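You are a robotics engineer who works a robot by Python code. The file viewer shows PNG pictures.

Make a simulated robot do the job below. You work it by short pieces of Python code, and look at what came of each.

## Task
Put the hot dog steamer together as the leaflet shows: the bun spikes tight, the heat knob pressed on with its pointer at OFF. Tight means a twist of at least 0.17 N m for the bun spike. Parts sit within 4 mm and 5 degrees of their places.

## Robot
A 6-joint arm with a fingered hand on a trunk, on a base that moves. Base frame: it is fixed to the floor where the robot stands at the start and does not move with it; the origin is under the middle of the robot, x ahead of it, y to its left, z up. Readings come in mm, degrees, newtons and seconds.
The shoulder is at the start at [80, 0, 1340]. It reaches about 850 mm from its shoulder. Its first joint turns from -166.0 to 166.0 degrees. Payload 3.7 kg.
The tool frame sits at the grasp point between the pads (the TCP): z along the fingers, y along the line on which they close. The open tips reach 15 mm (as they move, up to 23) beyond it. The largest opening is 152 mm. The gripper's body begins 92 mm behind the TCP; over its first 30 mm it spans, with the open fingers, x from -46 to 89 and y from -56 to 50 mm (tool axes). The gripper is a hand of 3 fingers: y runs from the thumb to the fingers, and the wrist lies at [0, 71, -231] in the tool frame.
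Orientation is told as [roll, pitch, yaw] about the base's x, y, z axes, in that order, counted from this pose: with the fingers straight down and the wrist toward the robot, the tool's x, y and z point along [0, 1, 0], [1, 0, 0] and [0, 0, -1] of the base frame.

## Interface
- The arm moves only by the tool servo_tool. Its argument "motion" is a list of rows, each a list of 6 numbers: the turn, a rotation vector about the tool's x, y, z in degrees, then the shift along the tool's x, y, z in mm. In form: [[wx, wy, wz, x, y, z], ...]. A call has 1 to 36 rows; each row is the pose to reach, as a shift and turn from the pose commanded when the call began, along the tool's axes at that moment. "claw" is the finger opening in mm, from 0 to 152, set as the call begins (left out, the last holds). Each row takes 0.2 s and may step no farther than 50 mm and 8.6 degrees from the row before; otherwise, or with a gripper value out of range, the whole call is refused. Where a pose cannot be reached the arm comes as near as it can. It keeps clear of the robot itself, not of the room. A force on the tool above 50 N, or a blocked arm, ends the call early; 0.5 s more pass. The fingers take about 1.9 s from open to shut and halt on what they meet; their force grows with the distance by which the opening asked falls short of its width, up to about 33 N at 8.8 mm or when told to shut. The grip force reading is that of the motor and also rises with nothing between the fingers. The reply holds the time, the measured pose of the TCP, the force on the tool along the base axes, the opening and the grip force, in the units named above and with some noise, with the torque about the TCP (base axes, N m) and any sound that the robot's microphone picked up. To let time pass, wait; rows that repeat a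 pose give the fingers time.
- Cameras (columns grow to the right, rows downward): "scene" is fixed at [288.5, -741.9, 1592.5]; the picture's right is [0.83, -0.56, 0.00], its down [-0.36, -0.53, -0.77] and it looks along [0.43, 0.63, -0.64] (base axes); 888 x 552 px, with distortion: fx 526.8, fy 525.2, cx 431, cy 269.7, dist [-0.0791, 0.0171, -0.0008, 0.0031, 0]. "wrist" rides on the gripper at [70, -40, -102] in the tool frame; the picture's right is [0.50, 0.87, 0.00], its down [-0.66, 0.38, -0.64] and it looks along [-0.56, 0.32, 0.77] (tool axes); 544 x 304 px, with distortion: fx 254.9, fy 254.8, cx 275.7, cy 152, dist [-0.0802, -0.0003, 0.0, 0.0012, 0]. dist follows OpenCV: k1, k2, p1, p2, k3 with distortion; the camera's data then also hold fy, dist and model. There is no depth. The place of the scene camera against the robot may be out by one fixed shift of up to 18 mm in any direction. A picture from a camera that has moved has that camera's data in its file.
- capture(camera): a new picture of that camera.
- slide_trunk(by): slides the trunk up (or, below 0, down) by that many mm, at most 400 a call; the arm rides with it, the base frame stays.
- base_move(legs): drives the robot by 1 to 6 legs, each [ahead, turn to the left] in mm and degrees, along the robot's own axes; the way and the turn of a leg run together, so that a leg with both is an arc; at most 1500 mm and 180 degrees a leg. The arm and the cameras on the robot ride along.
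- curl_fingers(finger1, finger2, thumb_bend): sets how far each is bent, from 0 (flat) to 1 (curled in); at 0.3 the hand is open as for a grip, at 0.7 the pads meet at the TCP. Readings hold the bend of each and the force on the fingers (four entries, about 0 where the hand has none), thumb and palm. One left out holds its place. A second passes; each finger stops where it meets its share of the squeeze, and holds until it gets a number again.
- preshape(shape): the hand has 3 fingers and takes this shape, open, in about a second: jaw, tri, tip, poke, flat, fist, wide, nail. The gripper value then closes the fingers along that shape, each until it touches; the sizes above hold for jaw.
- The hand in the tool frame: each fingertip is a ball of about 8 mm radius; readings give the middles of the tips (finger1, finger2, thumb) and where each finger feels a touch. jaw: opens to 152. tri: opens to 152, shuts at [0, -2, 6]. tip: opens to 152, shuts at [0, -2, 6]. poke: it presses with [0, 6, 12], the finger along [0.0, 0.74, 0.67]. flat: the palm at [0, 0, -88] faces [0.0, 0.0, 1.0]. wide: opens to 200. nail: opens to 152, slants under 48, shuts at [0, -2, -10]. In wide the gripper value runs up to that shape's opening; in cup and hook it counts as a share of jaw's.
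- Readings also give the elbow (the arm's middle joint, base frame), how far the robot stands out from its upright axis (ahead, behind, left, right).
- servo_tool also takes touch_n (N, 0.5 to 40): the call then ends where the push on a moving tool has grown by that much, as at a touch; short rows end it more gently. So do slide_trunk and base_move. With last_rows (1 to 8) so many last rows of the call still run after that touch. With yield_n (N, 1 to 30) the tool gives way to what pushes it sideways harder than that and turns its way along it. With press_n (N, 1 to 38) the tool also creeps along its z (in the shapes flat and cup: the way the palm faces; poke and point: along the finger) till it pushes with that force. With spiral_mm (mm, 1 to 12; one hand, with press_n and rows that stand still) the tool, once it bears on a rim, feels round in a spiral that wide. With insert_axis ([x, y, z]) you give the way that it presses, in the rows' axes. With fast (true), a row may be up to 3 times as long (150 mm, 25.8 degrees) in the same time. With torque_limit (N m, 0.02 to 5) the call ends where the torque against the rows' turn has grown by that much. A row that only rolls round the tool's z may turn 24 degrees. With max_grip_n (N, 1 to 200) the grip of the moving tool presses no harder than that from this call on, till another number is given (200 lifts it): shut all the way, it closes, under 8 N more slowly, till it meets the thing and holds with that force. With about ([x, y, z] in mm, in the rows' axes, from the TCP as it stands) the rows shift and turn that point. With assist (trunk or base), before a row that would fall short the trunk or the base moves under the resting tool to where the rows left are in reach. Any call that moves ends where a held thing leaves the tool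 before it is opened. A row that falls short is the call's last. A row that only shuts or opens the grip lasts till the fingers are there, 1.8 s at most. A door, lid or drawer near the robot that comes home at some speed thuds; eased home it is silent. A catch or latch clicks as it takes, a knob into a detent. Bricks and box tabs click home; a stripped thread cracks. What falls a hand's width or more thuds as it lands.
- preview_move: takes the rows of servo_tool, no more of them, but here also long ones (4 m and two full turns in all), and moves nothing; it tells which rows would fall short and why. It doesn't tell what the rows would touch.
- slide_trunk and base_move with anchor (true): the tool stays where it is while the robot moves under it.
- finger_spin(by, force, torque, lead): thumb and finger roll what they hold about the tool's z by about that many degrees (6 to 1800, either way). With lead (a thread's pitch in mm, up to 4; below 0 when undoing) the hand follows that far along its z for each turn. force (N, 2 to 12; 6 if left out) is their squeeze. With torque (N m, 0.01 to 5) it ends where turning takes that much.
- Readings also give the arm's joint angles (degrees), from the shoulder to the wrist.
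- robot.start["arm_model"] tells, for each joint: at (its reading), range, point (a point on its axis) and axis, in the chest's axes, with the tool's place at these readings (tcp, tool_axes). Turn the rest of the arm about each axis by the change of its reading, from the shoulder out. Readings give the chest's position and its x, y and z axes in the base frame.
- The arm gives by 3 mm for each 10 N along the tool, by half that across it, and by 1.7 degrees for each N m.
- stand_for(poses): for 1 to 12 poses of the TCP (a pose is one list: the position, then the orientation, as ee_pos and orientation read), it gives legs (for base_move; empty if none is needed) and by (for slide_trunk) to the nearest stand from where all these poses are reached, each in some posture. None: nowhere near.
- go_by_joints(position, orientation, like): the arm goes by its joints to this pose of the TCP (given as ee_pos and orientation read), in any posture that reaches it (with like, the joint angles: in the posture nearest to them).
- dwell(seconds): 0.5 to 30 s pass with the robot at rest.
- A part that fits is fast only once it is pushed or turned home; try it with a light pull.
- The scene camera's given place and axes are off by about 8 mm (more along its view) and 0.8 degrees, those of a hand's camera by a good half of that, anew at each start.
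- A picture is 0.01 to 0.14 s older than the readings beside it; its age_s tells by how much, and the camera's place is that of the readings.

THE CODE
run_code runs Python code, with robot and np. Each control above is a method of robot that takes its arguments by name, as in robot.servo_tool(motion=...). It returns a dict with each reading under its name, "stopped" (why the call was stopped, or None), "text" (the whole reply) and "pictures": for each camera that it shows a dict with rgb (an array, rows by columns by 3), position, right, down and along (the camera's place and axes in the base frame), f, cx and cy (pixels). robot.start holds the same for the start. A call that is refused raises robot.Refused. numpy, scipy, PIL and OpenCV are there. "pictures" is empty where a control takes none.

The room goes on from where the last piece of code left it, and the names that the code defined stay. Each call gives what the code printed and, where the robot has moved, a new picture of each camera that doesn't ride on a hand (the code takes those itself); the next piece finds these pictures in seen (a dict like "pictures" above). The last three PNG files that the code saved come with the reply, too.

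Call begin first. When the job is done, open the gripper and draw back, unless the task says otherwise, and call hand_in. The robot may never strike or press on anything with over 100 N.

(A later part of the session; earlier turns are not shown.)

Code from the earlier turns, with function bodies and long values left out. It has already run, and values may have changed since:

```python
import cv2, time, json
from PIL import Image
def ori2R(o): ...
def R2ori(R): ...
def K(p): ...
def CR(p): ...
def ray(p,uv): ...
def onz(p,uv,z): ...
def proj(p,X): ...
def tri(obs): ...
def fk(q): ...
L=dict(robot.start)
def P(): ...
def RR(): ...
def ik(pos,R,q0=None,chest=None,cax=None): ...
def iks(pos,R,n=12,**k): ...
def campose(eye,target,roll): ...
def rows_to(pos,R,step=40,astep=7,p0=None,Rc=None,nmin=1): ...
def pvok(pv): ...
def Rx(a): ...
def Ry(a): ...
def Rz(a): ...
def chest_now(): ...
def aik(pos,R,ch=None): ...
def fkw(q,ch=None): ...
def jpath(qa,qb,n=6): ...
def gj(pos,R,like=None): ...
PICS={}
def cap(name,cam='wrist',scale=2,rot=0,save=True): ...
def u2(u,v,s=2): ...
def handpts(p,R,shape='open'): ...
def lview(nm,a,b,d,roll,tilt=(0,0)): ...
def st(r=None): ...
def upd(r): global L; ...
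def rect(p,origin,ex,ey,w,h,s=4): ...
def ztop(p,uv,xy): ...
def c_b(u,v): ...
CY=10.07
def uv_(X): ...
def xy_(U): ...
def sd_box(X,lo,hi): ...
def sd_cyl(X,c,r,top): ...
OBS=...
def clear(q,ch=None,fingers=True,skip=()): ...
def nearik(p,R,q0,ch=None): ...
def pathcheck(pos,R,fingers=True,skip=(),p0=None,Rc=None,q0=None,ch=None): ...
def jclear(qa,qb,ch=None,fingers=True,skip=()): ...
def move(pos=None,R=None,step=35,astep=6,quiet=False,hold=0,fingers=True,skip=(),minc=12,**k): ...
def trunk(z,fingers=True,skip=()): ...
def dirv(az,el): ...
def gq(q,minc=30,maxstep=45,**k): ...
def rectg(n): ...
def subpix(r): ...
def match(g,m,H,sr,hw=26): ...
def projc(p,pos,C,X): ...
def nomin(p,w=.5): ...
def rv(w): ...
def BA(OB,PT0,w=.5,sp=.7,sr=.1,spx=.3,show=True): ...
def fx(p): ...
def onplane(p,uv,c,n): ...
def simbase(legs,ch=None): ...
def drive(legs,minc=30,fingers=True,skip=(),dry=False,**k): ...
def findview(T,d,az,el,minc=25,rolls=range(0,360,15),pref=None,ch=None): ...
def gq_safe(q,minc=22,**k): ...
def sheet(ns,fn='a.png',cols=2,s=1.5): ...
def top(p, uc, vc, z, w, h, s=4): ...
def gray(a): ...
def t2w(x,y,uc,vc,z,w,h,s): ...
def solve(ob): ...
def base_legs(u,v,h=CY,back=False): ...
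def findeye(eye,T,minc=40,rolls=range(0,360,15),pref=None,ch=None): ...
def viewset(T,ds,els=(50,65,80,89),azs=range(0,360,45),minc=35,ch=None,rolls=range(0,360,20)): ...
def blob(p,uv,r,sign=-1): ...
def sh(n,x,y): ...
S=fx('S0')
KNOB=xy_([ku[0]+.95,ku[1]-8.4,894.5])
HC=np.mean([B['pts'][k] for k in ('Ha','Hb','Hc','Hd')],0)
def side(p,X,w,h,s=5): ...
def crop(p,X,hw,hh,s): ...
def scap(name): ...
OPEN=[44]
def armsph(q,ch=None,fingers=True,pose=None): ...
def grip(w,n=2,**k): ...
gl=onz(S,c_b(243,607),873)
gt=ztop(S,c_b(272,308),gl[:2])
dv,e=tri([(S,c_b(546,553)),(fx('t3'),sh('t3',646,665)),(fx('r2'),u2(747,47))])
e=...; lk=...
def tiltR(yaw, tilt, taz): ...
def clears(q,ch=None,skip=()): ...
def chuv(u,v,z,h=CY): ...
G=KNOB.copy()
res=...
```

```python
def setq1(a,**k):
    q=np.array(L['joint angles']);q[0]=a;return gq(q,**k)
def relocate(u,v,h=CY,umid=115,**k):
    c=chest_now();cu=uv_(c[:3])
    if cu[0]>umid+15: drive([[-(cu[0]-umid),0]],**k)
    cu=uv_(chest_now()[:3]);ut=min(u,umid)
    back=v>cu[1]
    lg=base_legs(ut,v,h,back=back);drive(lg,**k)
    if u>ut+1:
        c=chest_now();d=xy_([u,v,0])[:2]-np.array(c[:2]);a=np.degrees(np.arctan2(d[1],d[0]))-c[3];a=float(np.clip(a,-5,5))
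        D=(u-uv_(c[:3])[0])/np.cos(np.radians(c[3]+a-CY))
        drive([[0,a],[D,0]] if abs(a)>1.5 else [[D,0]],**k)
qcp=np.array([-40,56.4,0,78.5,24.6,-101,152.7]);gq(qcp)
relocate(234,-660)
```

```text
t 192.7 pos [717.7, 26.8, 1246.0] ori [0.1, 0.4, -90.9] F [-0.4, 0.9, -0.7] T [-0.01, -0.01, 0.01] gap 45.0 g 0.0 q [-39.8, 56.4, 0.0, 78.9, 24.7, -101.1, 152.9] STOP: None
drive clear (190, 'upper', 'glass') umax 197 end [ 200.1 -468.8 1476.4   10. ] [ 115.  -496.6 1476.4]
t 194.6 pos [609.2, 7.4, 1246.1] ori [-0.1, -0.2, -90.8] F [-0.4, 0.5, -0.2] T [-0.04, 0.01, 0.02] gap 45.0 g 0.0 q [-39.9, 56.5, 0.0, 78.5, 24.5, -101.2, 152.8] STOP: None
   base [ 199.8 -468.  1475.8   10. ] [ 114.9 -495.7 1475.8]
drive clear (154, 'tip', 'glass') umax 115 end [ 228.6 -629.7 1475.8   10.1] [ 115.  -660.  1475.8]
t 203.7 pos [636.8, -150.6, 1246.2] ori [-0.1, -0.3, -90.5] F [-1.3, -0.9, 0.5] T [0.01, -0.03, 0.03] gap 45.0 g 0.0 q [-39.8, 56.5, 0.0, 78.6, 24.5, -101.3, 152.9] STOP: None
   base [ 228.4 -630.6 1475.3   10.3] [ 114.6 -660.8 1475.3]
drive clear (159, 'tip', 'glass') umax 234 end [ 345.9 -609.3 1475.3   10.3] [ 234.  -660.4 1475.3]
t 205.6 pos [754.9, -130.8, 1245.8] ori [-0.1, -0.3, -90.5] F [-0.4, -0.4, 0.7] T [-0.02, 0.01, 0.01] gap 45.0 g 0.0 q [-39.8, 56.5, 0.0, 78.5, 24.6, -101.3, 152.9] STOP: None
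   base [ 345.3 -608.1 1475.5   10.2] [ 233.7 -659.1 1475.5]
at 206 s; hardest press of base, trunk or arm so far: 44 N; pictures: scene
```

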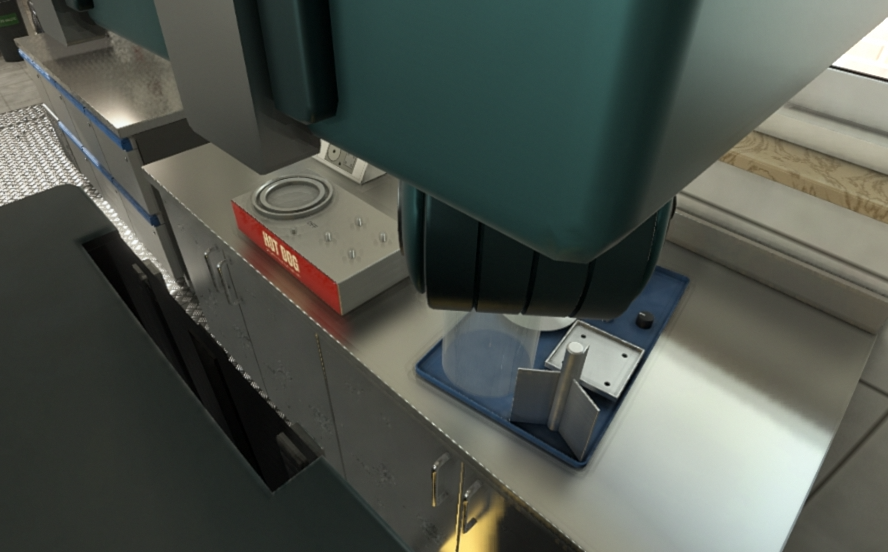

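```python
RK=tiltR(228,4,240);PK=G-RK[:,2]*6
c=chest_now()
for z in (1270,1280,1290,1300):
    ch=(c[0],c[1],z,c[3]);m,q=aik(PK,RK,ch)[0];print(z,m.round(),q,clears(q,ch,('counter',)))
ZK=1285;qk=aik(PK,RK,(c[0],c[1],ZK,c[3]))[0][1]
setq1(-5);gq(qk,minc=20)
move(PK+[0,0,chest_now()[2]-ZK],RK,hold=2)
cap('k0',scale=2);print(proj(fx('k0'),KNOB))
```

```text
1270 30.0 [ -4.5  57.8   0.   39.9  26.2 -61.8 142. ] [(13, 'upper', 'divp'), (18, 'palm', 'sp1'), (19, 'fore', 'div'), (19, 'palm', 'sp2')]
1280 31.0 [ -4.5  57.8   0.   37.5  26.8 -59.7 140.9] [(18, 'palm', 'sp1'), (19, 'palm', 'sp2'), (21, 'upper', 'divp'), (22, 'finger', 'drip')]
1290 32.0 [ -4.5  58.1   0.   34.8  27.5 -57.5 139.5] [(18, 'palm', 'sp1'), (19, 'palm', 'sp2'), (22, 'finger', 'drip'), (26, 'finger', 'sp3')]
1300 29.0 [ -4.5  58.6   0.   31.5  28.4 -55.1 138. ] [(18, 'palm', 'sp1'), (19, 'palm', 'sp2'), (22, 'finger', 'drip'), (26, 'finger', 'sp3')]
t 207.4 pos [959.8, -402.0, 1246.2] ori [-0.2, 0.1, -125.3] F [-0.2, 0.6, 0.1] T [-0.02, 0.02, -0.01] gap 45.0 g 0.1 q [-4.9, 56.2, 0.0, 79.3, 24.8, -101.5, 153.0] STOP: None
t 209.2 pos [1032.5, -383.2, 1082.2] ori [-0.8, 3.9, -132.0] F [-0.2, -0.1, 0.2] T [0.02, 0.02, -0.01] gap 45.0 g 0.1 q [-4.4, 57.8, 0.0, 36.5, 27.1, -58.8, 140.2] STOP: None
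t 209.9 pos [1030.9, -381.6, 1082.8] ori [-0.8, 3.9, -132.0] F [0.1, -0.4, -0.1] T [0.0, 0.0, 0.01] gap 45.0 g 0.1 q [-4.5, 57.5, 0.0, 37.2, 27.0, -59.1, 140.5] STOP: None
    ['mean force: [-0.37, 0.14, -0.25]']
[291.3  39.5]
at 210 s; hardest press of base, trunk or arm so far: 44 N; pictures: scene, k0.png
```

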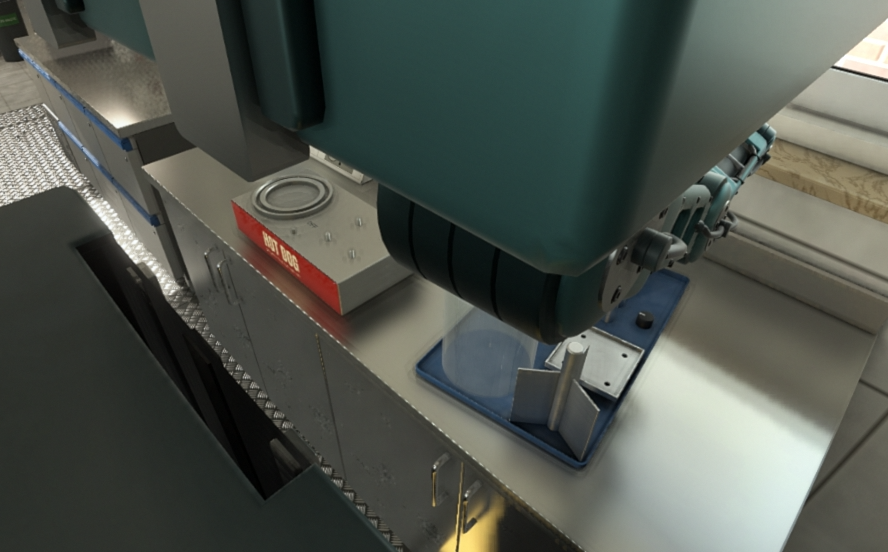

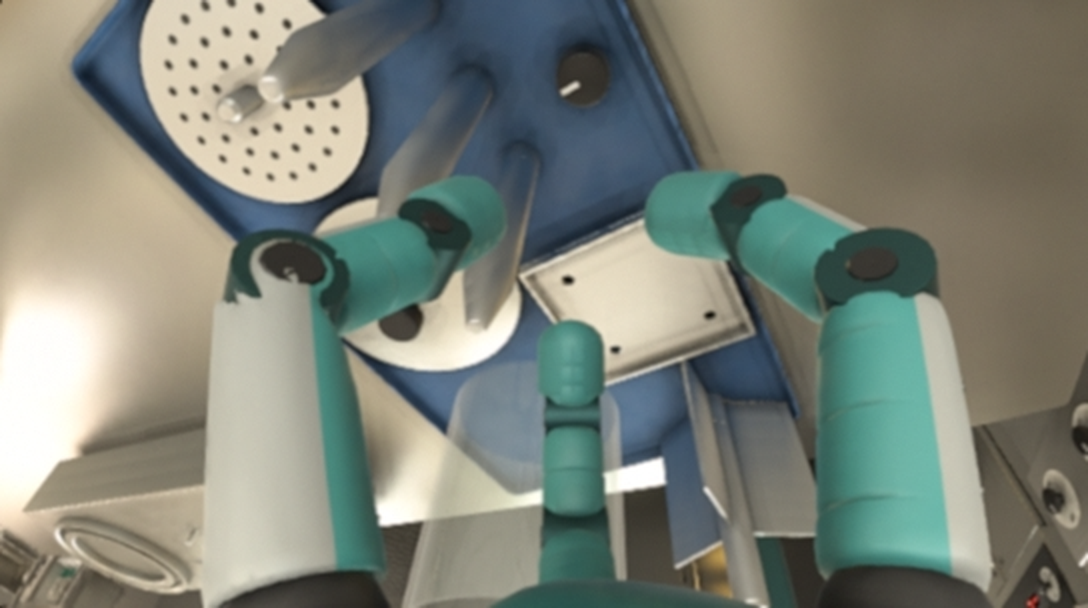

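```python
def mark(name,pts,s=2,fn=None):
    p=fx(name);a=cv2.resize(p['rgb'],None,fx=s,fy=s,interpolation=cv2.INTER_CUBIC)
    for X in np.array(pts).reshape(-1,3):
        u,v=(proj(p,X)+.5)*s-.5
        if abs(u)<5000 and abs(v)<5000: cv2.circle(a,(int(round(u*16)),int(round(v*16))),24,(255,0,0),-1,cv2.LINE_AA,4)
    Image.fromarray(a).save(fn or name+'.png');return a
def circ(X,r,n=24,R=np.eye(3)): a=np.linspace(0,2*np.pi,n,endpoint=False);return np.array(X)+(np.c_[np.cos(a),np.sin(a),0*a]*r)@R.T
grip(40)
upd(robot.slide_trunk(by=-100,touch_n=3));st();cap('k1',save=False);mark('k1',circ(KNOB,15))
upd(robot.slide_trunk(by=-65,touch_n=3));st();upd(robot.dwell(seconds=.5));st();cap('k2',save=False);mark('k2',circ(KNOB,15));print(PK,L['fingertips'])
```

```text
t 217.6 pos [1032.1, -382.5, 982.6] ori [-0.8, 3.9, -132.0] F [-0.1, 0.0, -0.1] T [-0.02, 0.0, 0.02] gap 40.3 g 0.0 q [-4.6, 57.7, 0.0, 36.2, 27.2, -58.4, 140.1] STOP: None
t 222.3 pos [1032.3, -380.7, 918.9] ori [-0.7, 4.1, -132.0] F [-0.6, 0.0, 0.5] T [0.01, 0.0, 0.0] gap 40.3 g 0.1 q [-4.6, 57.8, 0.0, 36.7, 27.0, -58.9, 140.5] STOP: None
t 222.8 pos [1032.1, -380.8, 918.7] ori [-0.8, 3.8, -132.1] F [0.2, 0.5, 0.5] T [0.01, -0.02, 0.01] gap 40.3 g 0.0 q [-4.6, 57.8, 0.0, 36.6, 27.0, -58.9, 140.4] STOP: None
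    ['mean force: [0.1, -0.18, -0.09]']
[1031.9 -382.4  892.5] [[25.0, 13.9, 5.9], [-24.2, 14.1, 6.0], [0.6, -27.8, 6.2]]
at 223 s; hardest press of base, trunk or arm so far: 44 N; pictures: scene, k1.png, k2.png
```

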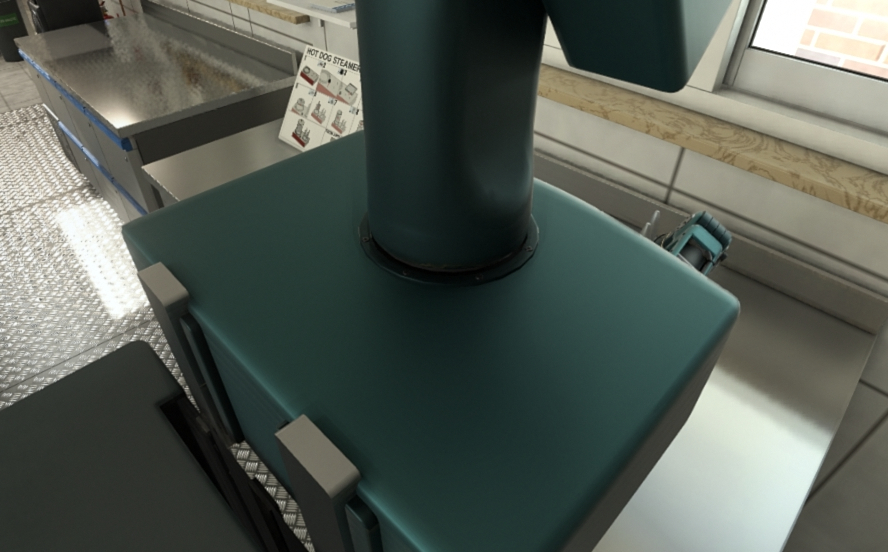

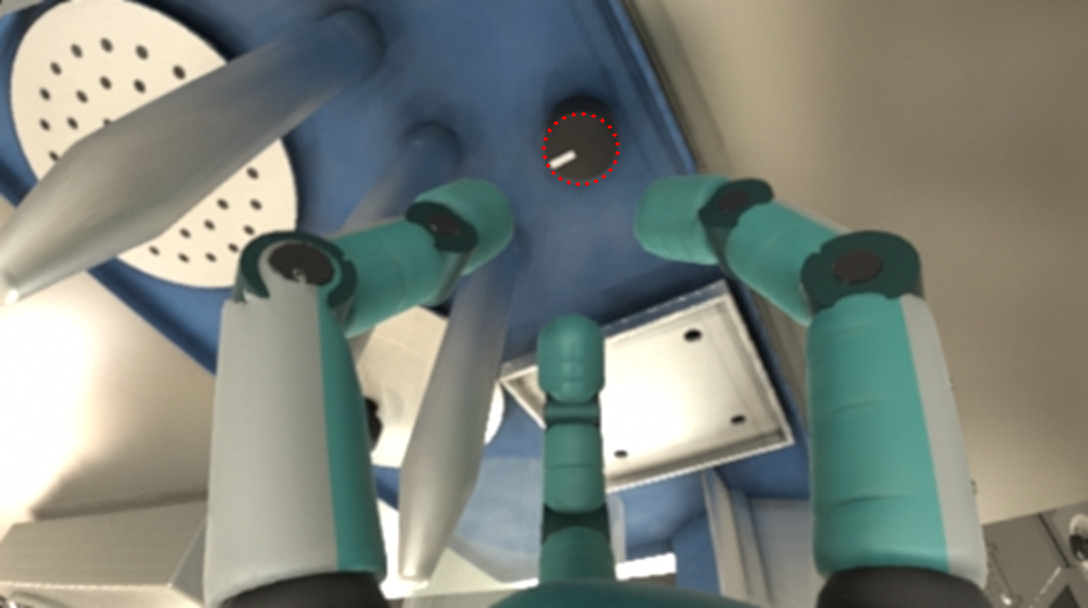

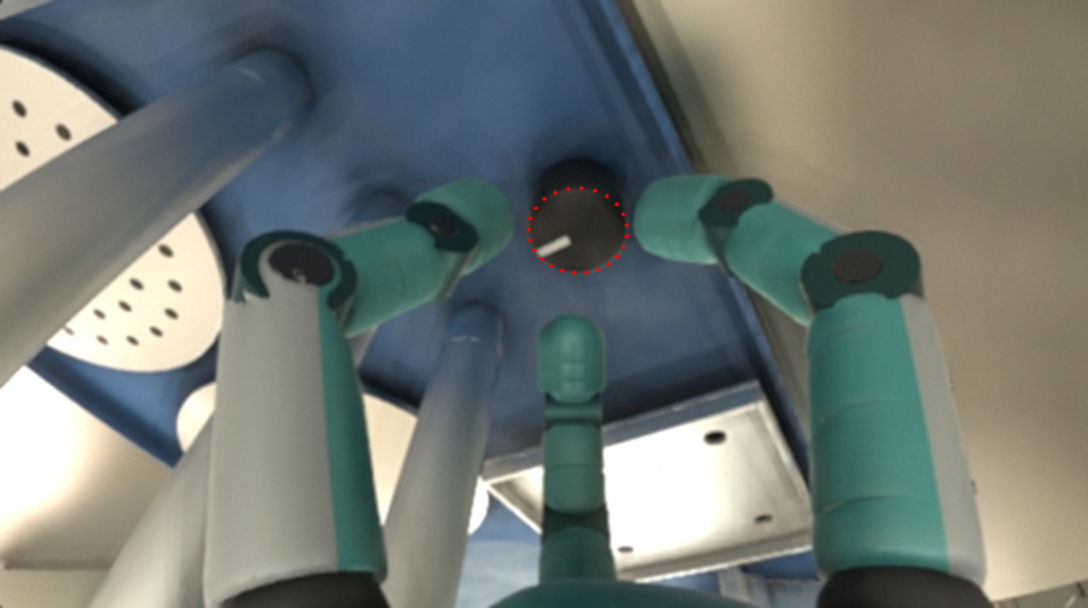

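```python
move(PK,RK,step=6,skip=('counter',),touch_n=3,hold=2);cap('k3',save=False)
r=grip(0,4,max_grip_n=18);OPEN[0]=30;st();print(L['fingertips'],L['finger forces']);cap('k4',save=False)
sheet([mark('k3',circ(KNOB,15),fn='x.png'),mark('k4',circ(KNOB,15),fn='x.png')],cols=1,s=1)
```

```text
t 224.5 pos [1032.7, -382.8, 900.1] ori [-0.8, 3.8, -132.1] F [-0.2, 0.3, 0.7] T [0.02, 0.03, -0.02] gap 41.4 g 0.1 q [-4.4, 58.6, 0.0, 30.8, 28.6, -54.5, 137.4] STOP: stopped in row 6: the force on the tool changed by as much as was asked; the commanded pose now lies on the row's line, as far along as the tool got
    ['touch: [[28.1, 19.6, 10.4], -, -]', "stopped in row 6: the force on the tool changed by as much as was asked; the commanded pose now lies on the row's line, as far along as the tool got"]
t 226.2 pos [1032.8, -383.0, 900.1] ori [-0.8, 3.8, -132.1] F [-0.1, -0.4, -0.3] T [0.01, 0.01, 0.03] gap 26.8 g 13.0 q [-4.4, 58.6, 0.0, 30.8, 28.7, -54.5, 137.4] STOP: None
    ['mean force: [-0.24, 0.33, 0.27]', 'touch: [[12.0, 7.3, 7.1], [-12.9, 6.7, 7.4], [-0.6, -14.3, 6.4]]']
[[16.9, 10.6, 4.4], [-18.4, 9.9, 5.1], [0.3, -20.7, 5.8]] [9.7, 10.3, 0.0, 0.0, 10.4, 0.1]
at 226 s; hardest press of base, trunk or arm so far: 44 N; pictures: scene, x.png, a.png
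```

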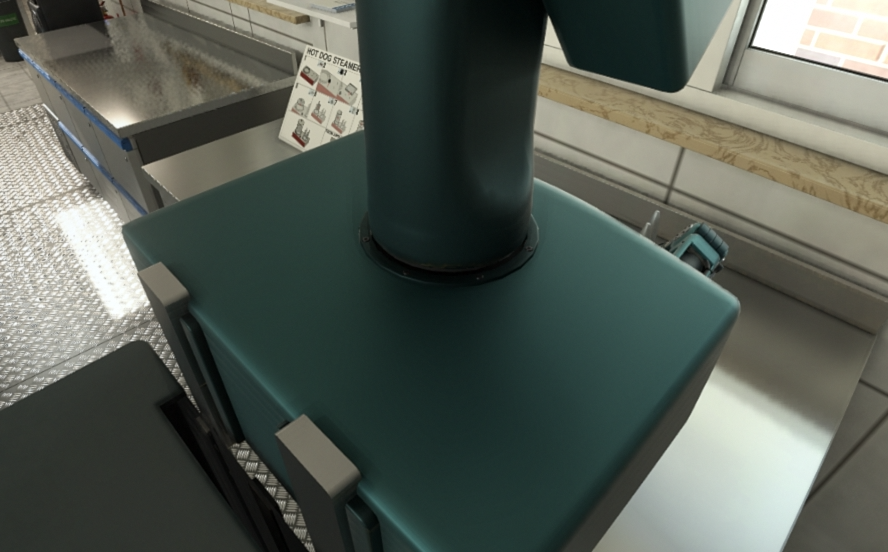

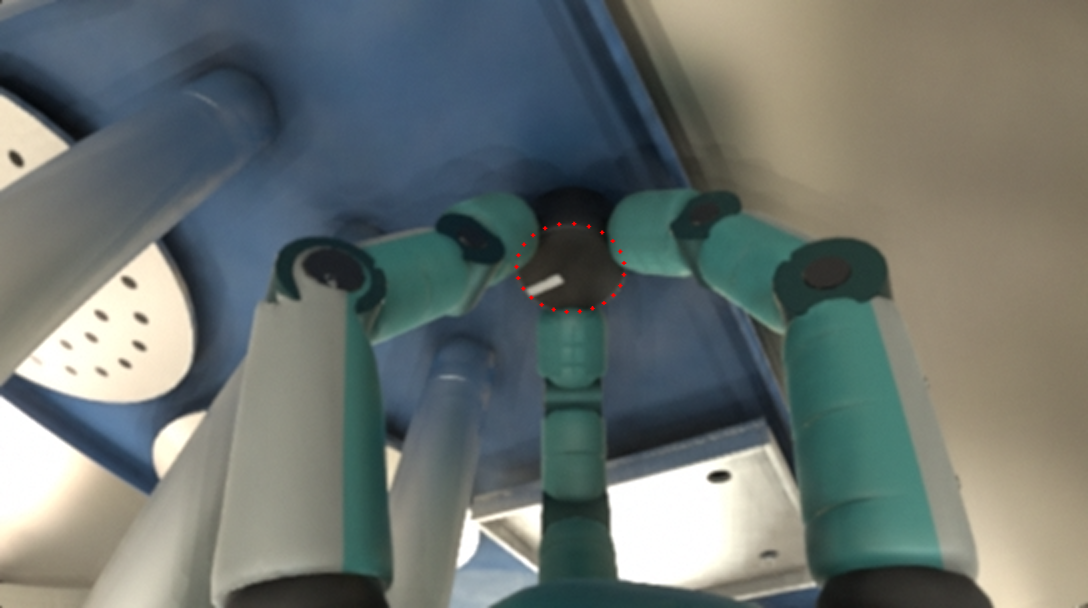

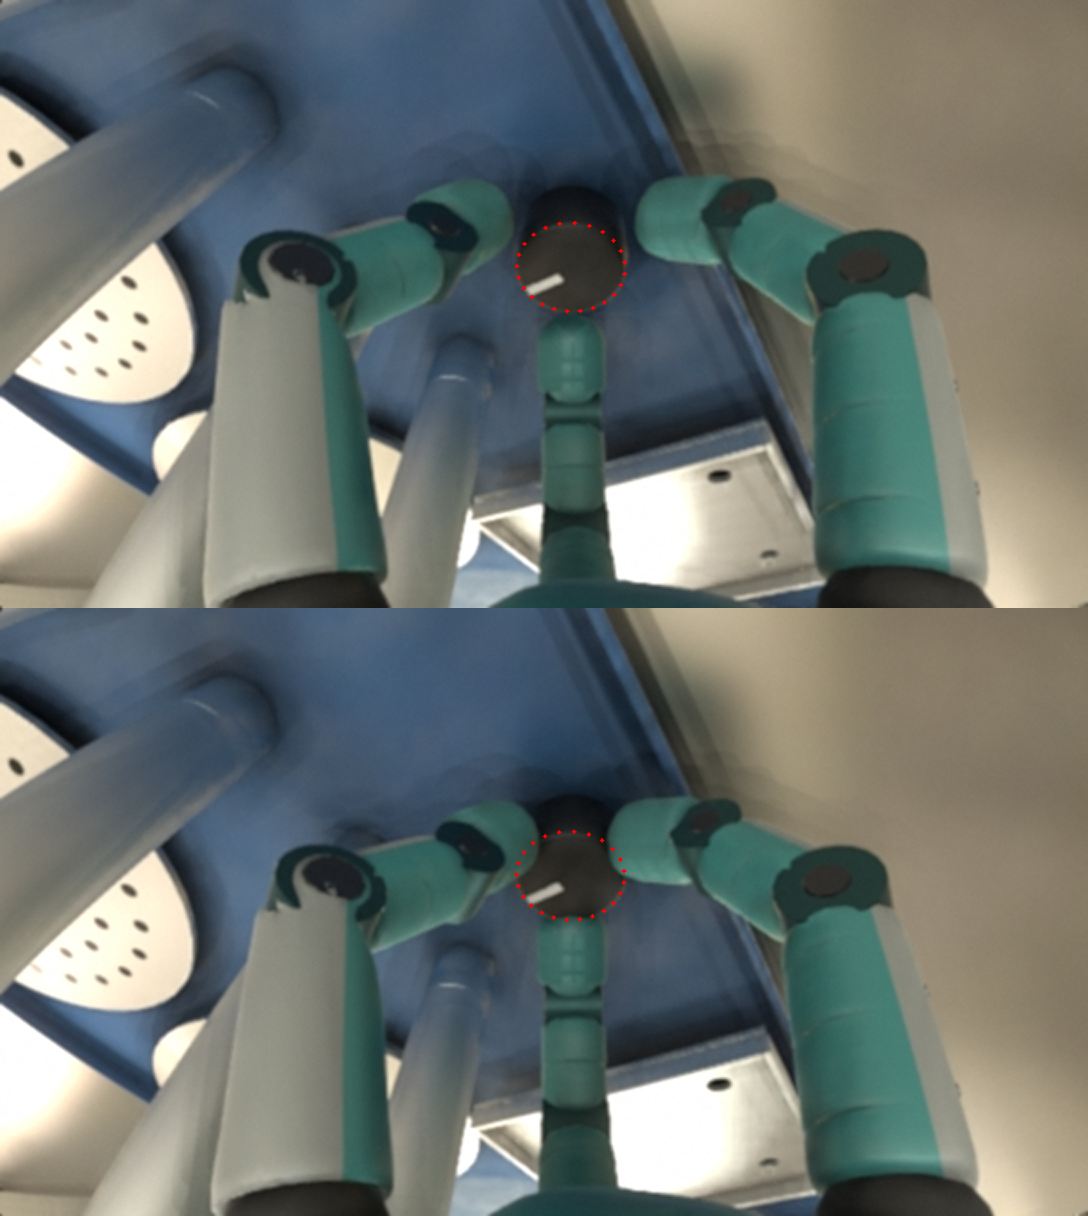

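```python
grip(32,3);st();print(L['fingertips'])
move(P()+[-0.5,1.0,-7],RK,step=2,skip=('counter',),touch_n=2,hold=2);print(L['fingertips'])
r=grip(0,4,max_grip_n=22);OPEN[0]=30;st();print(L['fingertips'],L['finger forces']);cap('k5',save=False);mark('k5',circ(KNOB,15))
```

```text
t 227.4 pos [1032.8, -383.0, 900.3] ori [-0.8, 3.8, -132.1] F [0.3, -0.4, 0.2] T [0.0, -0.02, 0.02] gap 29.7 g 0.0 q [-4.4, 58.6, 0.0, 30.8, 28.7, -54.5, 137.4] STOP: None
    ['mean force: [0.31, 0.07, 0.44]', 'touch: [[11.6, 7.7, 7.1], [-14.0, 7.0, 8.2], -]']
[[18.8, 11.4, 6.0], [-20.1, 10.2, 5.6], [-0.5, -22.8, 6.2]]
t 229.0 pos [1032.5, -383.3, 894.6] ori [-0.8, 3.8, -132.1] F [0.3, 0.6, 0.2] T [0.03, -0.01, 0.0] gap 31.5 g 8.5 q [-4.5, 59.4, 0.0, 28.0, 29.4, -52.7, 136.3] STOP: stopped in row 5: the force on the tool changed by as much as was asked; the commanded pose now lies on the row's line, as far along as the tool got
    ['touch: [[13.4, 7.2, 6.5], [-13.6, 8.1, 6.3], [0.6, -16.4, 5.9]]', "stopped in row 5: the force on the tool changed by as much as was asked; the commanded pose now lies on the row's line, as far along as the tool got"]
[[18.3, 11.0, 5.3], [-18.7, 11.0, 4.6], [-0.8, -22.8, 4.5]]
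t 230.0 pos [1032.6, -383.2, 894.7] ori [-0.8, 3.8, -132.1] F [0.2, 0.4, 0.8] T [0.01, 0.05, -0.01] gap 31.1 g 15.3 q [-4.5, 59.4, 0.0, 27.9, 29.4, -52.6, 136.2] STOP: None
    ['mean force: [-0.22, 0.11, 0.37]', 'touch: [[12.9, 8.2, 6.3], [-15.3, 8.0, 5.7], [0.1, -15.9, 6.2]]']
[[18.5, 9.6, 5.2], [-18.7, 11.0, 4.6], [0.1, -21.5, 5.1]] [12.7, 12.7, 0.0, 0.0, 12.5, 0.0]
at 230 s; hardest press of base, trunk or arm so far: 44 N; pictures: scene, k5.png
```

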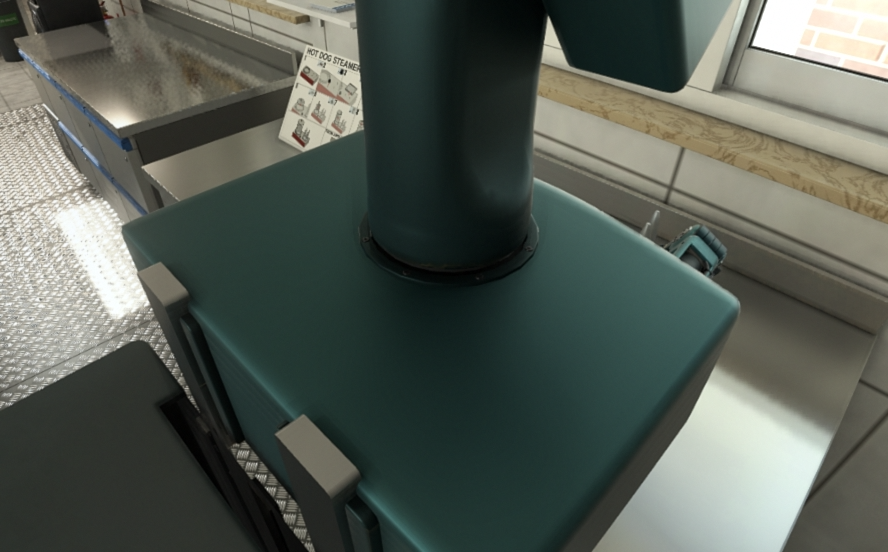

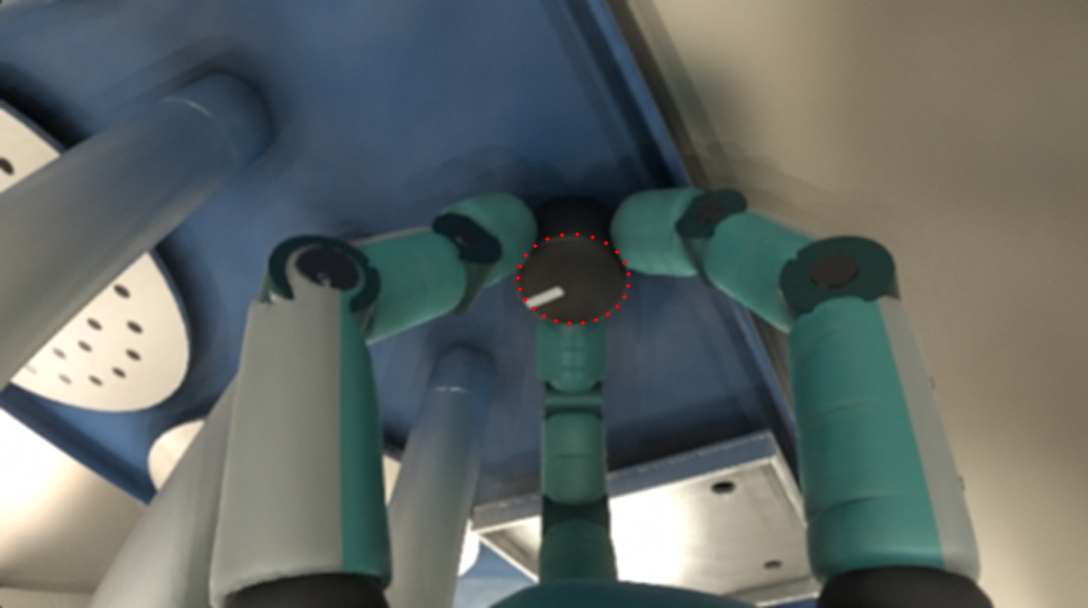

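```python
TK=(P(),RR())
upd(robot.slide_trunk(by=30));st();upd(robot.slide_trunk(by=135));st();upd(robot.dwell(seconds=.5));st();cap('k6',save=False)
# knob pose in the tool frame
kt=TK[1].T@(KNOB-TK[0]);KRt=TK[1].T@Rz(108.1);print(kt)
mark('k6',np.vstack([circ(P()+RR()@kt,15,R=RR()@KRt),P()+RR()@kt+RR()@KRt@[8,0,0]]),s=3)
```

```text
t 231.2 pos [1032.3, -381.9, 921.5] ori [-0.9, 3.8, -132.1] F [0.4, 1.0, 0.5] T [0.01, -0.03, 0.0] gap 11.8 g 0.0 q [-4.5, 59.4, 0.0, 27.6, 29.5, -52.3, 136.0] STOP: the held thing left the tool; the commanded pose is now the measured one
    ['stopped: the held thing left the tool; the commanded pose is now the measured one']
t 233.5 pos [1032.9, -382.8, 1056.8] ori [-0.8, 3.8, -132.1] F [0.4, -0.1, -0.8] T [0.02, 0.01, 0.01] gap 0.0 g 22.2 q [-4.5, 59.5, 0.0, 27.6, 29.5, -52.5, 136.1] STOP: None
t 234.0 pos [1032.9, -382.9, 1057.3] ori [-0.9, 4.0, -132.1] F [0.9, -0.2, 0.2] T [-0.03, 0.01, 0.0] gap 0.0 g 21.6 q [-4.5, 59.5, 0.0, 27.7, 29.5, -52.5, 136.1] STOP: None
    ['mean force: [0.05, 0.09, -0.11]']
[-1.1 -0.5  0.3]
at 234 s; hardest press of base, trunk or arm so far: 44 N; pictures: scene, k6.png
```

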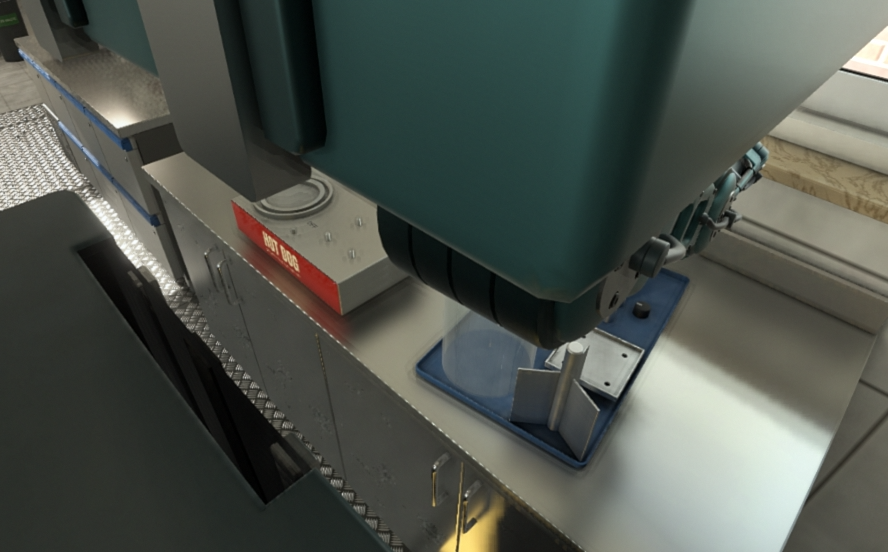

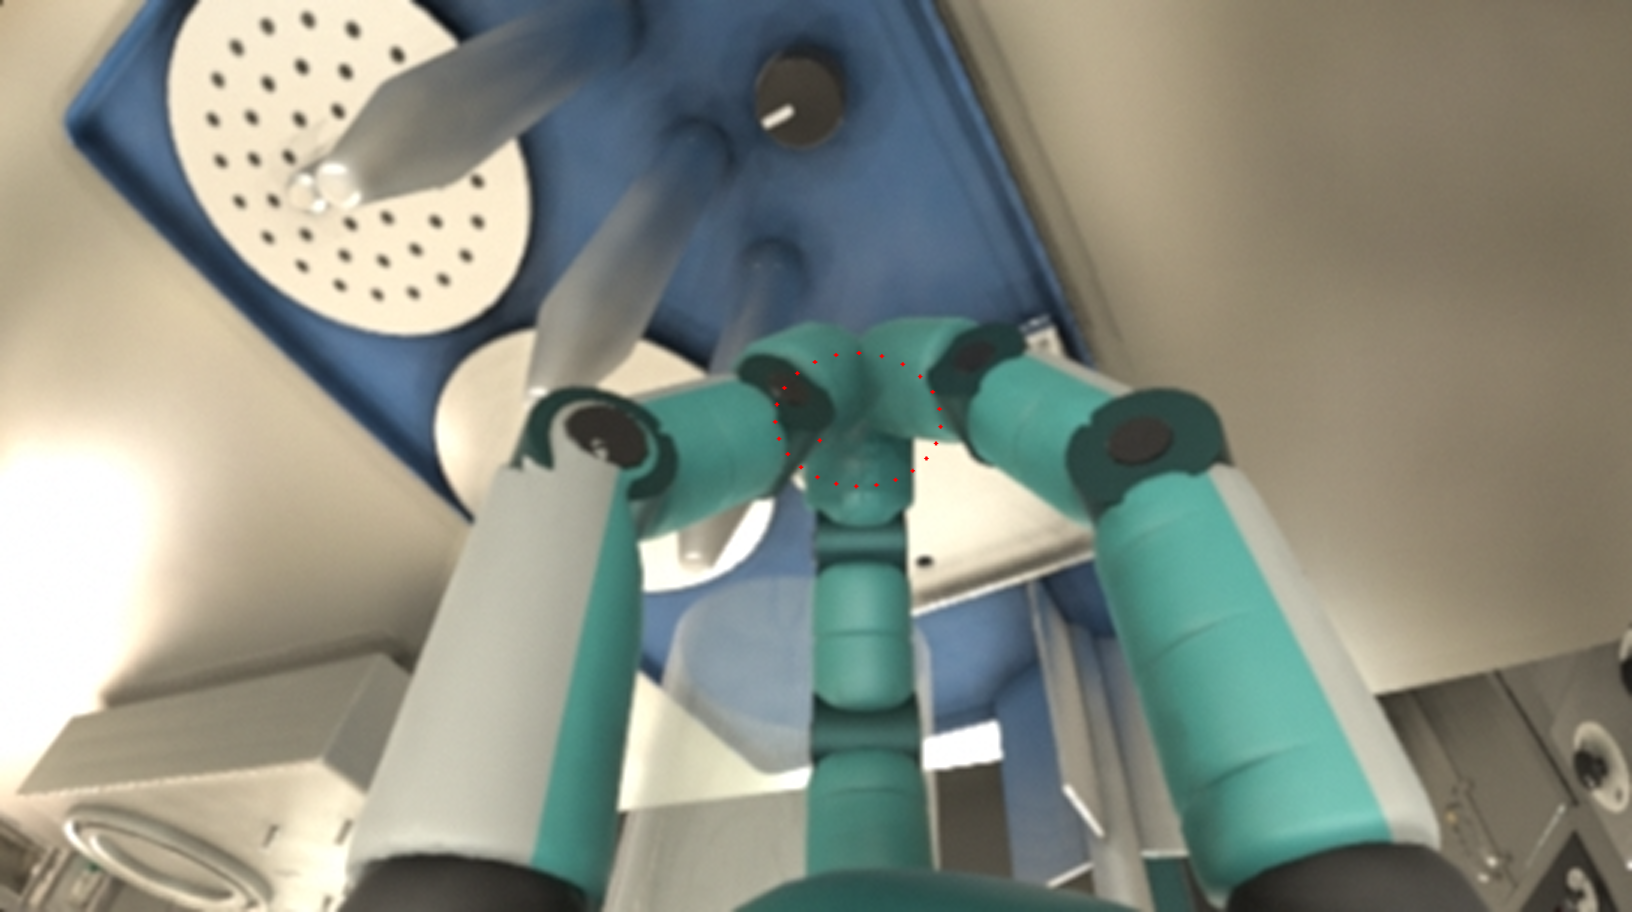

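```python
grip(44,2);scap('k7s');cap('k7',save=False)
uv1=blob(PICS['k7'],u2(778,117,3),6,1);uv2=blob(PICS['k7s'],(640.5,305),4,1)
X,e=tri([(fx('k7'),uv1),(fx('k7s'),uv2)]);print(X,uv_(X),e)
ku=uv_(X)
sheet([top(n,ku[0],ku[1]-8,894.8,60,60,8) for n in ('k7','k7s','k0')],cols=3,s=1)
sheet([top(n,980,-510,1040,200,200,3) for n in ('k7','k7s','S0')],'b.png',cols=3,s=1)
```

```text
[1049.3 -351.8  893.7] [ 971.6 -529.8  893.7] [0.0, 0.0]
at 235 s; hardest press of base, trunk or arm so far: 44 N; pictures: scene, a.png, b.png
```

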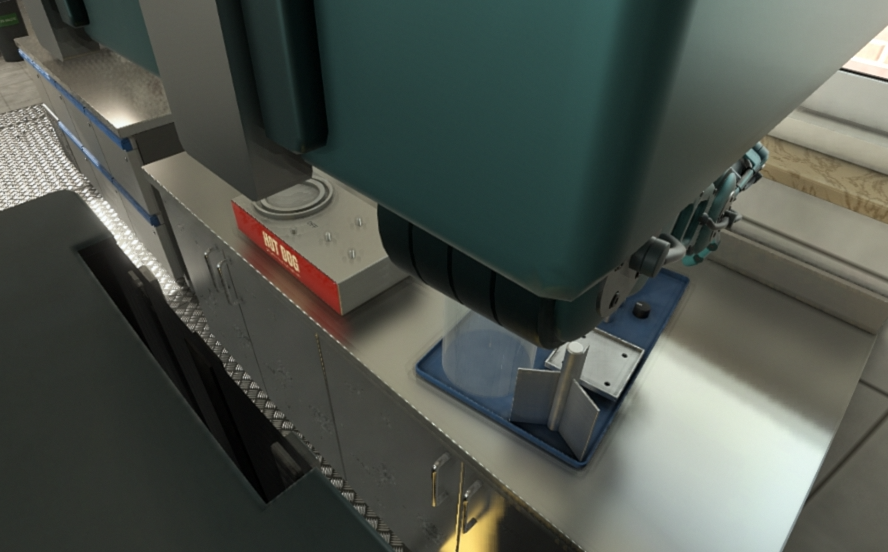

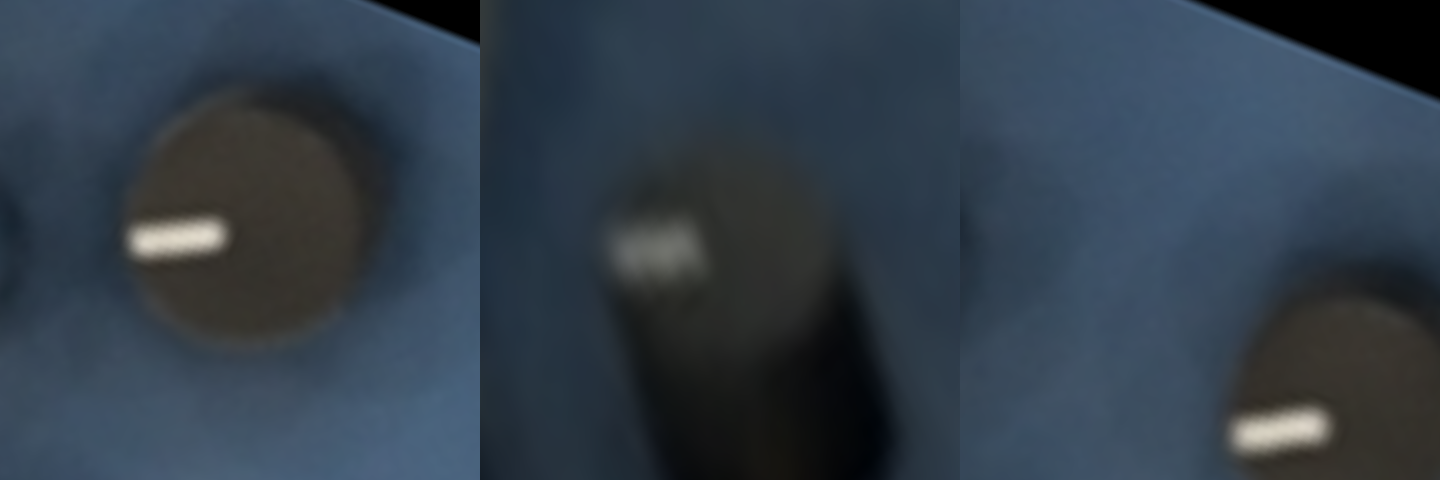

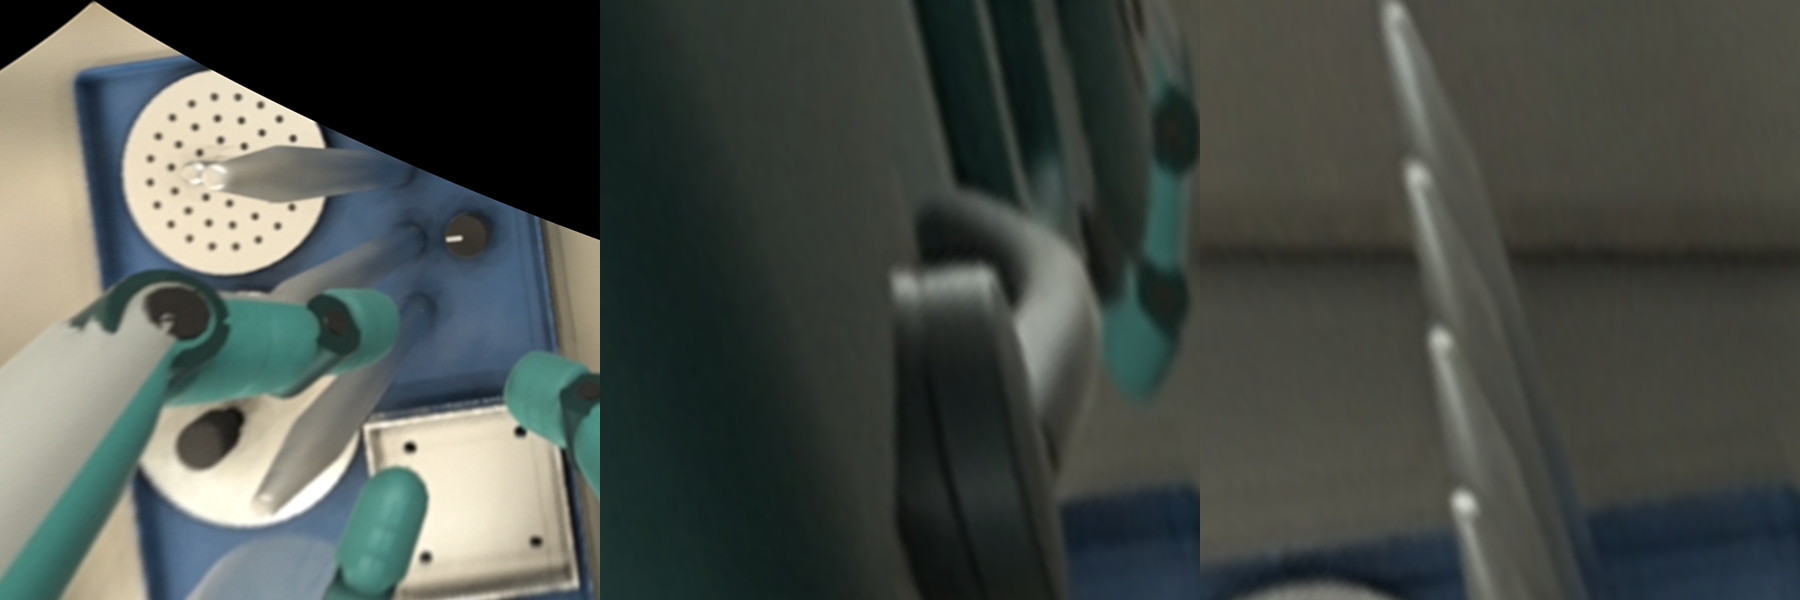

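```python
KNOB=xy_([ku[0]+1.0,ku[1]-8.4,894.5]);print(uv_(KNOB))
OPEN[0]=40;G=KNOB.copy();G[2]=883;c=chest_now();res=[]
for yaw in (216,220,224,228,232,236):
  for tilt in (8,10,12,14):
    for taz in (220,235,250,265,280):
      R=tiltR(yaw,tilt,taz);p=G-R[:,2]*6
      for z in range(1200,1380,20):
        ch=(c[0],c[1],z,c[3]);m,q=aik(p,R,ch)[0]
        if m>3 and q[3]>24:
          cl=clears(q,ch,skip=('counter','drip'));res.append((tilt,-min(x[0]*(1 if x[1] in('finger','palm','tip','neck') else .7) for x in cl),yaw,taz,z,q,cl))
for t in (8,10,12,14):
    for r in sorted([r for r in res if r[0]==t],key=lambda r:r[1])[:3]: print(r)
```

```text
[ 972.6 -538.2  894.5]
(8, -3, 228, 265, 1200, array([ -4.2,  69.6,   0. ,  27. ,  31.1, -60.9, 141.7]), [(3, 'finger', 'sp1'), (4, 'finger', 'sp3'), (10, 'upper', 'divp'), (15, 'palm', 'sp2')])
(8, -2, 232, 235, 1240, array([ -4.7,  63.7,   0. ,  31. ,  32.3, -57.9, 134.9]), [(2, 'finger', 'sp3'), (3, 'finger', 'sp1'), (9, 'palm', 'sp2'), (12, 'upper', 'divp')])
(8, -2, 232, 250, 1220, array([ -4.2,  66.9,   0. ,  28.4,  33.3, -59.9, 135.6]), [(2, 'finger', 'sp3'), (5, 'finger', 'sp1'), (12, 'palm', 'sp2'), (13, 'upper', 'divp')])
(10, -4, 228, 265, 1200, array([ -3.5,  68. ,   0. ,  30. ,  33.1, -61.8, 141.6]), [(4, 'finger', 'sp1'), (6, 'finger', 'sp3'), (6, 'upper', 'divp'), (17, 'fore', 'div')])
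(10, -4, 228, 265, 1220, array([ -3.5,  68.5,   0. ,  24.5,  34.7, -57.6, 138.4]), [(4, 'finger', 'sp1'), (6, 'finger', 'sp3'), (19, 'palm', 'sp2'), (22, 'upper', 'divp')])
(10, -4, 232, 250, 1220, array([ -3.5,  64.5,   0. ,  33. ,  34.9, -61.1, 135.9]), [(4, 'finger', 'sp3'), (6, 'finger', 'sp1'), (6, 'upper', 'divp'), (13, 'fore', 'div')])
(12, -6, 228, 265, 1220, array([ -2.7,  66.8,   0. ,  27.5,  36.7, -58.5, 138.3]), [(6, 'finger', 'sp1'), (8, 'finger', 'sp3'), (18, 'upper', 'divp'), (20, 'tip', 'sp2')])
(12, -6, 232, 250, 1240, array([ -2.9,  62.7,   0. ,  31.9,  38.3, -58.1, 132.7]), [(6, 'finger', 'sp3'), (7, 'finger', 'sp1'), (15, 'upper', 'divp'), (17, 'fore', 'div')])
(12, -6, 232, 250, 1260, array([ -2.9,  64.1,   0. ,  24.5,  40.9, -53.4, 128. ]), [(6, 'finger', 'sp3'), (7, 'finger', 'sp1'), (17, 'palm', 'sp2'), (34, 'fore', 'div')])
(14, -8, 232, 250, 1260, array([ -2.3,  61.6,   0. ,  29.1,  42.4, -54.6, 128.3]), [(8, 'finger', 'sp3'), (9, 'finger', 'sp1'), (20, 'palm', 'sp2'), (24, 'fore', 'div')])
(14, -8, 232, 265, 1220, array([ -1.7,  67.7,   0. ,  24.6,  42.3, -58.9, 131.4]), [(8, 'finger', 'sp3'), (10, 'finger', 'sp1'), (20, 'tip', 'sp2'), (26, 'upper', 'divp')])
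(14, -7.699999999999999, 232, 265, 1200, array([ -1.7,  67. ,   0. ,  30.5,  40.4, -62.8, 135.3]), [(8, 'finger', 'sp3'), (10, 'finger', 'sp1'), (11, 'upper', 'divp'), (16, 'fore', 'div')])
at 235 s; hardest press of base, trunk or arm so far: 44 N; pictures: none, as the robot has not moved
```

```python
def sd_ob(X,c,yaw,half,top):
    U=(X-np.r_[c[:2],0])@Rz(yaw);d=np.stack([np.abs(U[...,0])-half[0],np.abs(U[...,1])-half[1],U[...,2]-top],-1);return np.linalg.norm(np.maximum(d,0),axis=-1)+np.minimum(d.max(-1),0)
def sdf(X,o): return sd_box(X,o[1],o[2]) if o[0]=='b' else sd_cyl(X,*o[1:]) if o[0]=='c' else sd_ob(X,*o[1:])
def clears(q,ch=None,skip=(),fingers=True,n=4):
    S_=armsph(q,ch,fingers);X=np.array([s[0] for s in S_]);r=np.array([s[1] for s in S_]);out=[]
    for nm,o in OBS.items():
        if nm in skip: continue
        d=sdf(X,o)-r;i=d.argmin();out.append((round(float(d[i])),S_[i][2],nm))
    return sorted(out)[:n]
def clear(q,ch=None,fingers=True,skip=()): return clears(q,ch,skip,fingers,1)[0]
OBS['rim']=('o',xy_([953,-594.5,0]),18.1,(330,3),887.5);OBS['drip']=('o',HC,18.1,(65,65),900)
OPEN[0]=38;res=[]
for u,v in ((945,-548),(945,-552),(940,-550),(935,-552),(940,-546)):
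  G=xy_([u,v,882.5]);rr=[]
  for yaw in (222,227,232,237):
    for tilt in (3,5,7):
      for taz in (220,250,280):
        R=tiltR(yaw,tilt,taz);p=G-R[:,2]*6
        for z in (1260,1280,1300):
          ch=(c[0],c[1],z,c[3]);m,q=aik(p,R,ch)[0]
          if m>3 and q[3]>26:
            cl=clears(q,ch,skip=('counter',));rr.append((-min(x[0]*(4 if x[2]=='rim' else 1 if x[1] in('finger','palm','tip','neck') else .7) for x in cl)+tilt*.7,tilt,yaw,taz,z,q,cl))
  print(u,v)
  for r in sorted(rr,key=lambda r:r[0])[:2]: print('  ',r)
```

```text
945 -548
   (-1.9000000000000004, 3, 222, 220, 1300, array([ -6.6,  55.5,   0. ,  37.7,  20.7, -54.8, 148.7]), [(1, 'finger', 'rim'), (4, 'palm', 'sp1'), (9, 'palm', 'sp2'), (17, 'fore', 'divp')])
   (-1.9000000000000004, 3, 227, 220, 1280, array([ -6.1,  56.2,   0. ,  40.5,  23.4, -60.1, 144.1]), [(1, 'finger', 'rim'), (6, 'palm', 'sp1'), (7, 'palm', 'sp2'), (10, 'upper', 'divp')])
945 -552
   (-1.9000000000000004, 3, 222, 220, 1300, array([ -6.2,  55.3,   0. ,  38.1,  20.9, -55.2, 148.3]), [(1, 'finger', 'rim'), (8, 'palm', 'sp1'), (13, 'palm', 'sp2'), (18, 'fore', 'divp')])
   (-1.9000000000000004, 3, 227, 220, 1280, array([ -5.6,  56.1,   0. ,  40.8,  23.6, -60.4, 143.8]), [(1, 'finger', 'rim'), (10, 'palm', 'sp1'), (10, 'upper', 'divp'), (11, 'palm', 'sp2')])
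940 -550
   (-1.9000000000000004, 3, 222, 220, 1300, array([ -6.5,  53.5,   0. ,  41.9,  20.3, -57. , 149.5]), [(1, 'finger', 'rim'), (6, 'palm', 'sp1'), (11, 'fore', 'divp'), (11, 'palm', 'sp2')])
   (-1.9000000000000004, 3, 227, 220, 1300, array([ -5.9,  54.6,   0. ,  39.7,  24.1, -57.9, 142.8]), [(1, 'finger', 'rim'), (8, 'finger', 'sp2'), (8, 'palm', 'sp1'), (17, 'fore', 'divp')])
935 -552
   (-1.9000000000000004, 3, 222, 220, 1300, array([ -6.3,  51.8,   0. ,  45.5,  20. , -58.8, 150.1]), [(1, 'finger', 'rim'), (6, 'fore', 'divp'), (9, 'palm', 'sp1'), (12, 'finger', 'sp2')])
   (-1.9000000000000004, 3, 227, 220, 1300, array([ -5.8,  52.7,   0. ,  43.6,  23.7, -59.8, 143.6]), [(1, 'finger', 'rim'), (8, 'finger', 'sp2'), (11, 'palm', 'sp1'), (12, 'fore', 'divp')])
940 -546
   (-1.9000000000000004, 3, 222, 250, 1300, array([ -6.4,  55.1,   0. ,  38.5,  21.7, -56.3, 149.1]), [(1, 'finger', 'rim'), (4, 'palm', 'sp1'), (10, 'palm', 'sp2'), (17, 'fore', 'divp')])
   (-1.9000000000000004, 3, 222, 280, 1280, array([ -6.1,  57. ,   0. ,  39.1,  21.5, -59.9, 150.5]), [(1, 'finger', 'rim'), (5, 'palm', 'sp1'), (10, 'palm', 'sp2'), (12, 'upper', 'divp')])
at 235 s; hardest press of base, trunk or arm so far: 44 N; pictures: none, as the robot has not moved
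```

```python
grip(0,3,max_grip_n=15);OPEN[0]=2;print(L['fingertips'])
res=[];G=KNOB+[0,0,8]
for yaw in (220,228,236):
  for tilt in (18,24):
    for taz in (235,250,265):
      R=tiltR(yaw,tilt,taz);p=G-R@[4,2.5,5.5]
      for z in range(1220,1400,20):
        ch=(c[0],c[1],z,c[3]);m,q=aik(p,R,ch)[0]
        if m>3 and q[3]>28:
          cl=clears(q,ch,skip=('counter',));res.append((-cl[0][0]-.3*cl[1][0],tilt,yaw,taz,z,q,cl))
for r in sorted(res,key=lambda r:r[0])[:6]: print(r)
```

```text
[[6.0, 3.0, 5.8], [-5.9, 4.2, 6.4], [-0.2, -5.8, 6.7]]
(-23.7, 24, 236, 265, 1220, array([  1.6,  63.4,   0. ,  33.4,  54.1, -64. , 127.1]), [(18, 'finger', 'sp2'), (19, 'finger', 'sp1'), (19, 'finger', 'sp3'), (20, 'upper', 'div')])
(-19.8, 24, 236, 250, 1280, array([  0.6,  55.1,   0. ,  37.8,  55.5, -56.8, 119.5]), [(15, 'finger', 'sp1'), (16, 'finger', 'sp2'), (17, 'fore', 'div'), (20, 'finger', 'sp3')])
(-19.8, 24, 236, 250, 1300, array([  0.6,  56.3,   0. ,  30.7,  58.9, -53.7, 113.5]), [(15, 'finger', 'sp1'), (16, 'finger', 'sp2'), (20, 'finger', 'sp3'), (23, 'finger', 'rim')])
(-18.7, 24, 228, 265, 1240, array([  0.9,  60.6,   0. ,  35.6,  50.2, -59.3, 135.1]), [(13, 'finger', 'sp1'), (19, 'tip', 'sp2'), (20, 'fore', 'div'), (21, 'finger', 'rim')])
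(-18.7, 24, 228, 265, 1260, array([  0.9,  61.3,   0. ,  29.7,  52.8, -56. , 130.2]), [(13, 'finger', 'sp1'), (19, 'tip', 'sp2'), (21, 'finger', 'rim'), (21, 'finger', 'sp3')])
(-16.5, 18, 236, 265, 1220, array([ -0.4,  66. ,   0. ,  30.7,  47.2, -63.9, 129.2]), [(12, 'finger', 'sp3'), (15, 'finger', 'sp1'), (16, 'finger', 'sp2'), (24, 'finger', 'rim')])
at 238 s; hardest press of base, trunk or arm so far: 44 N; pictures: scene
```

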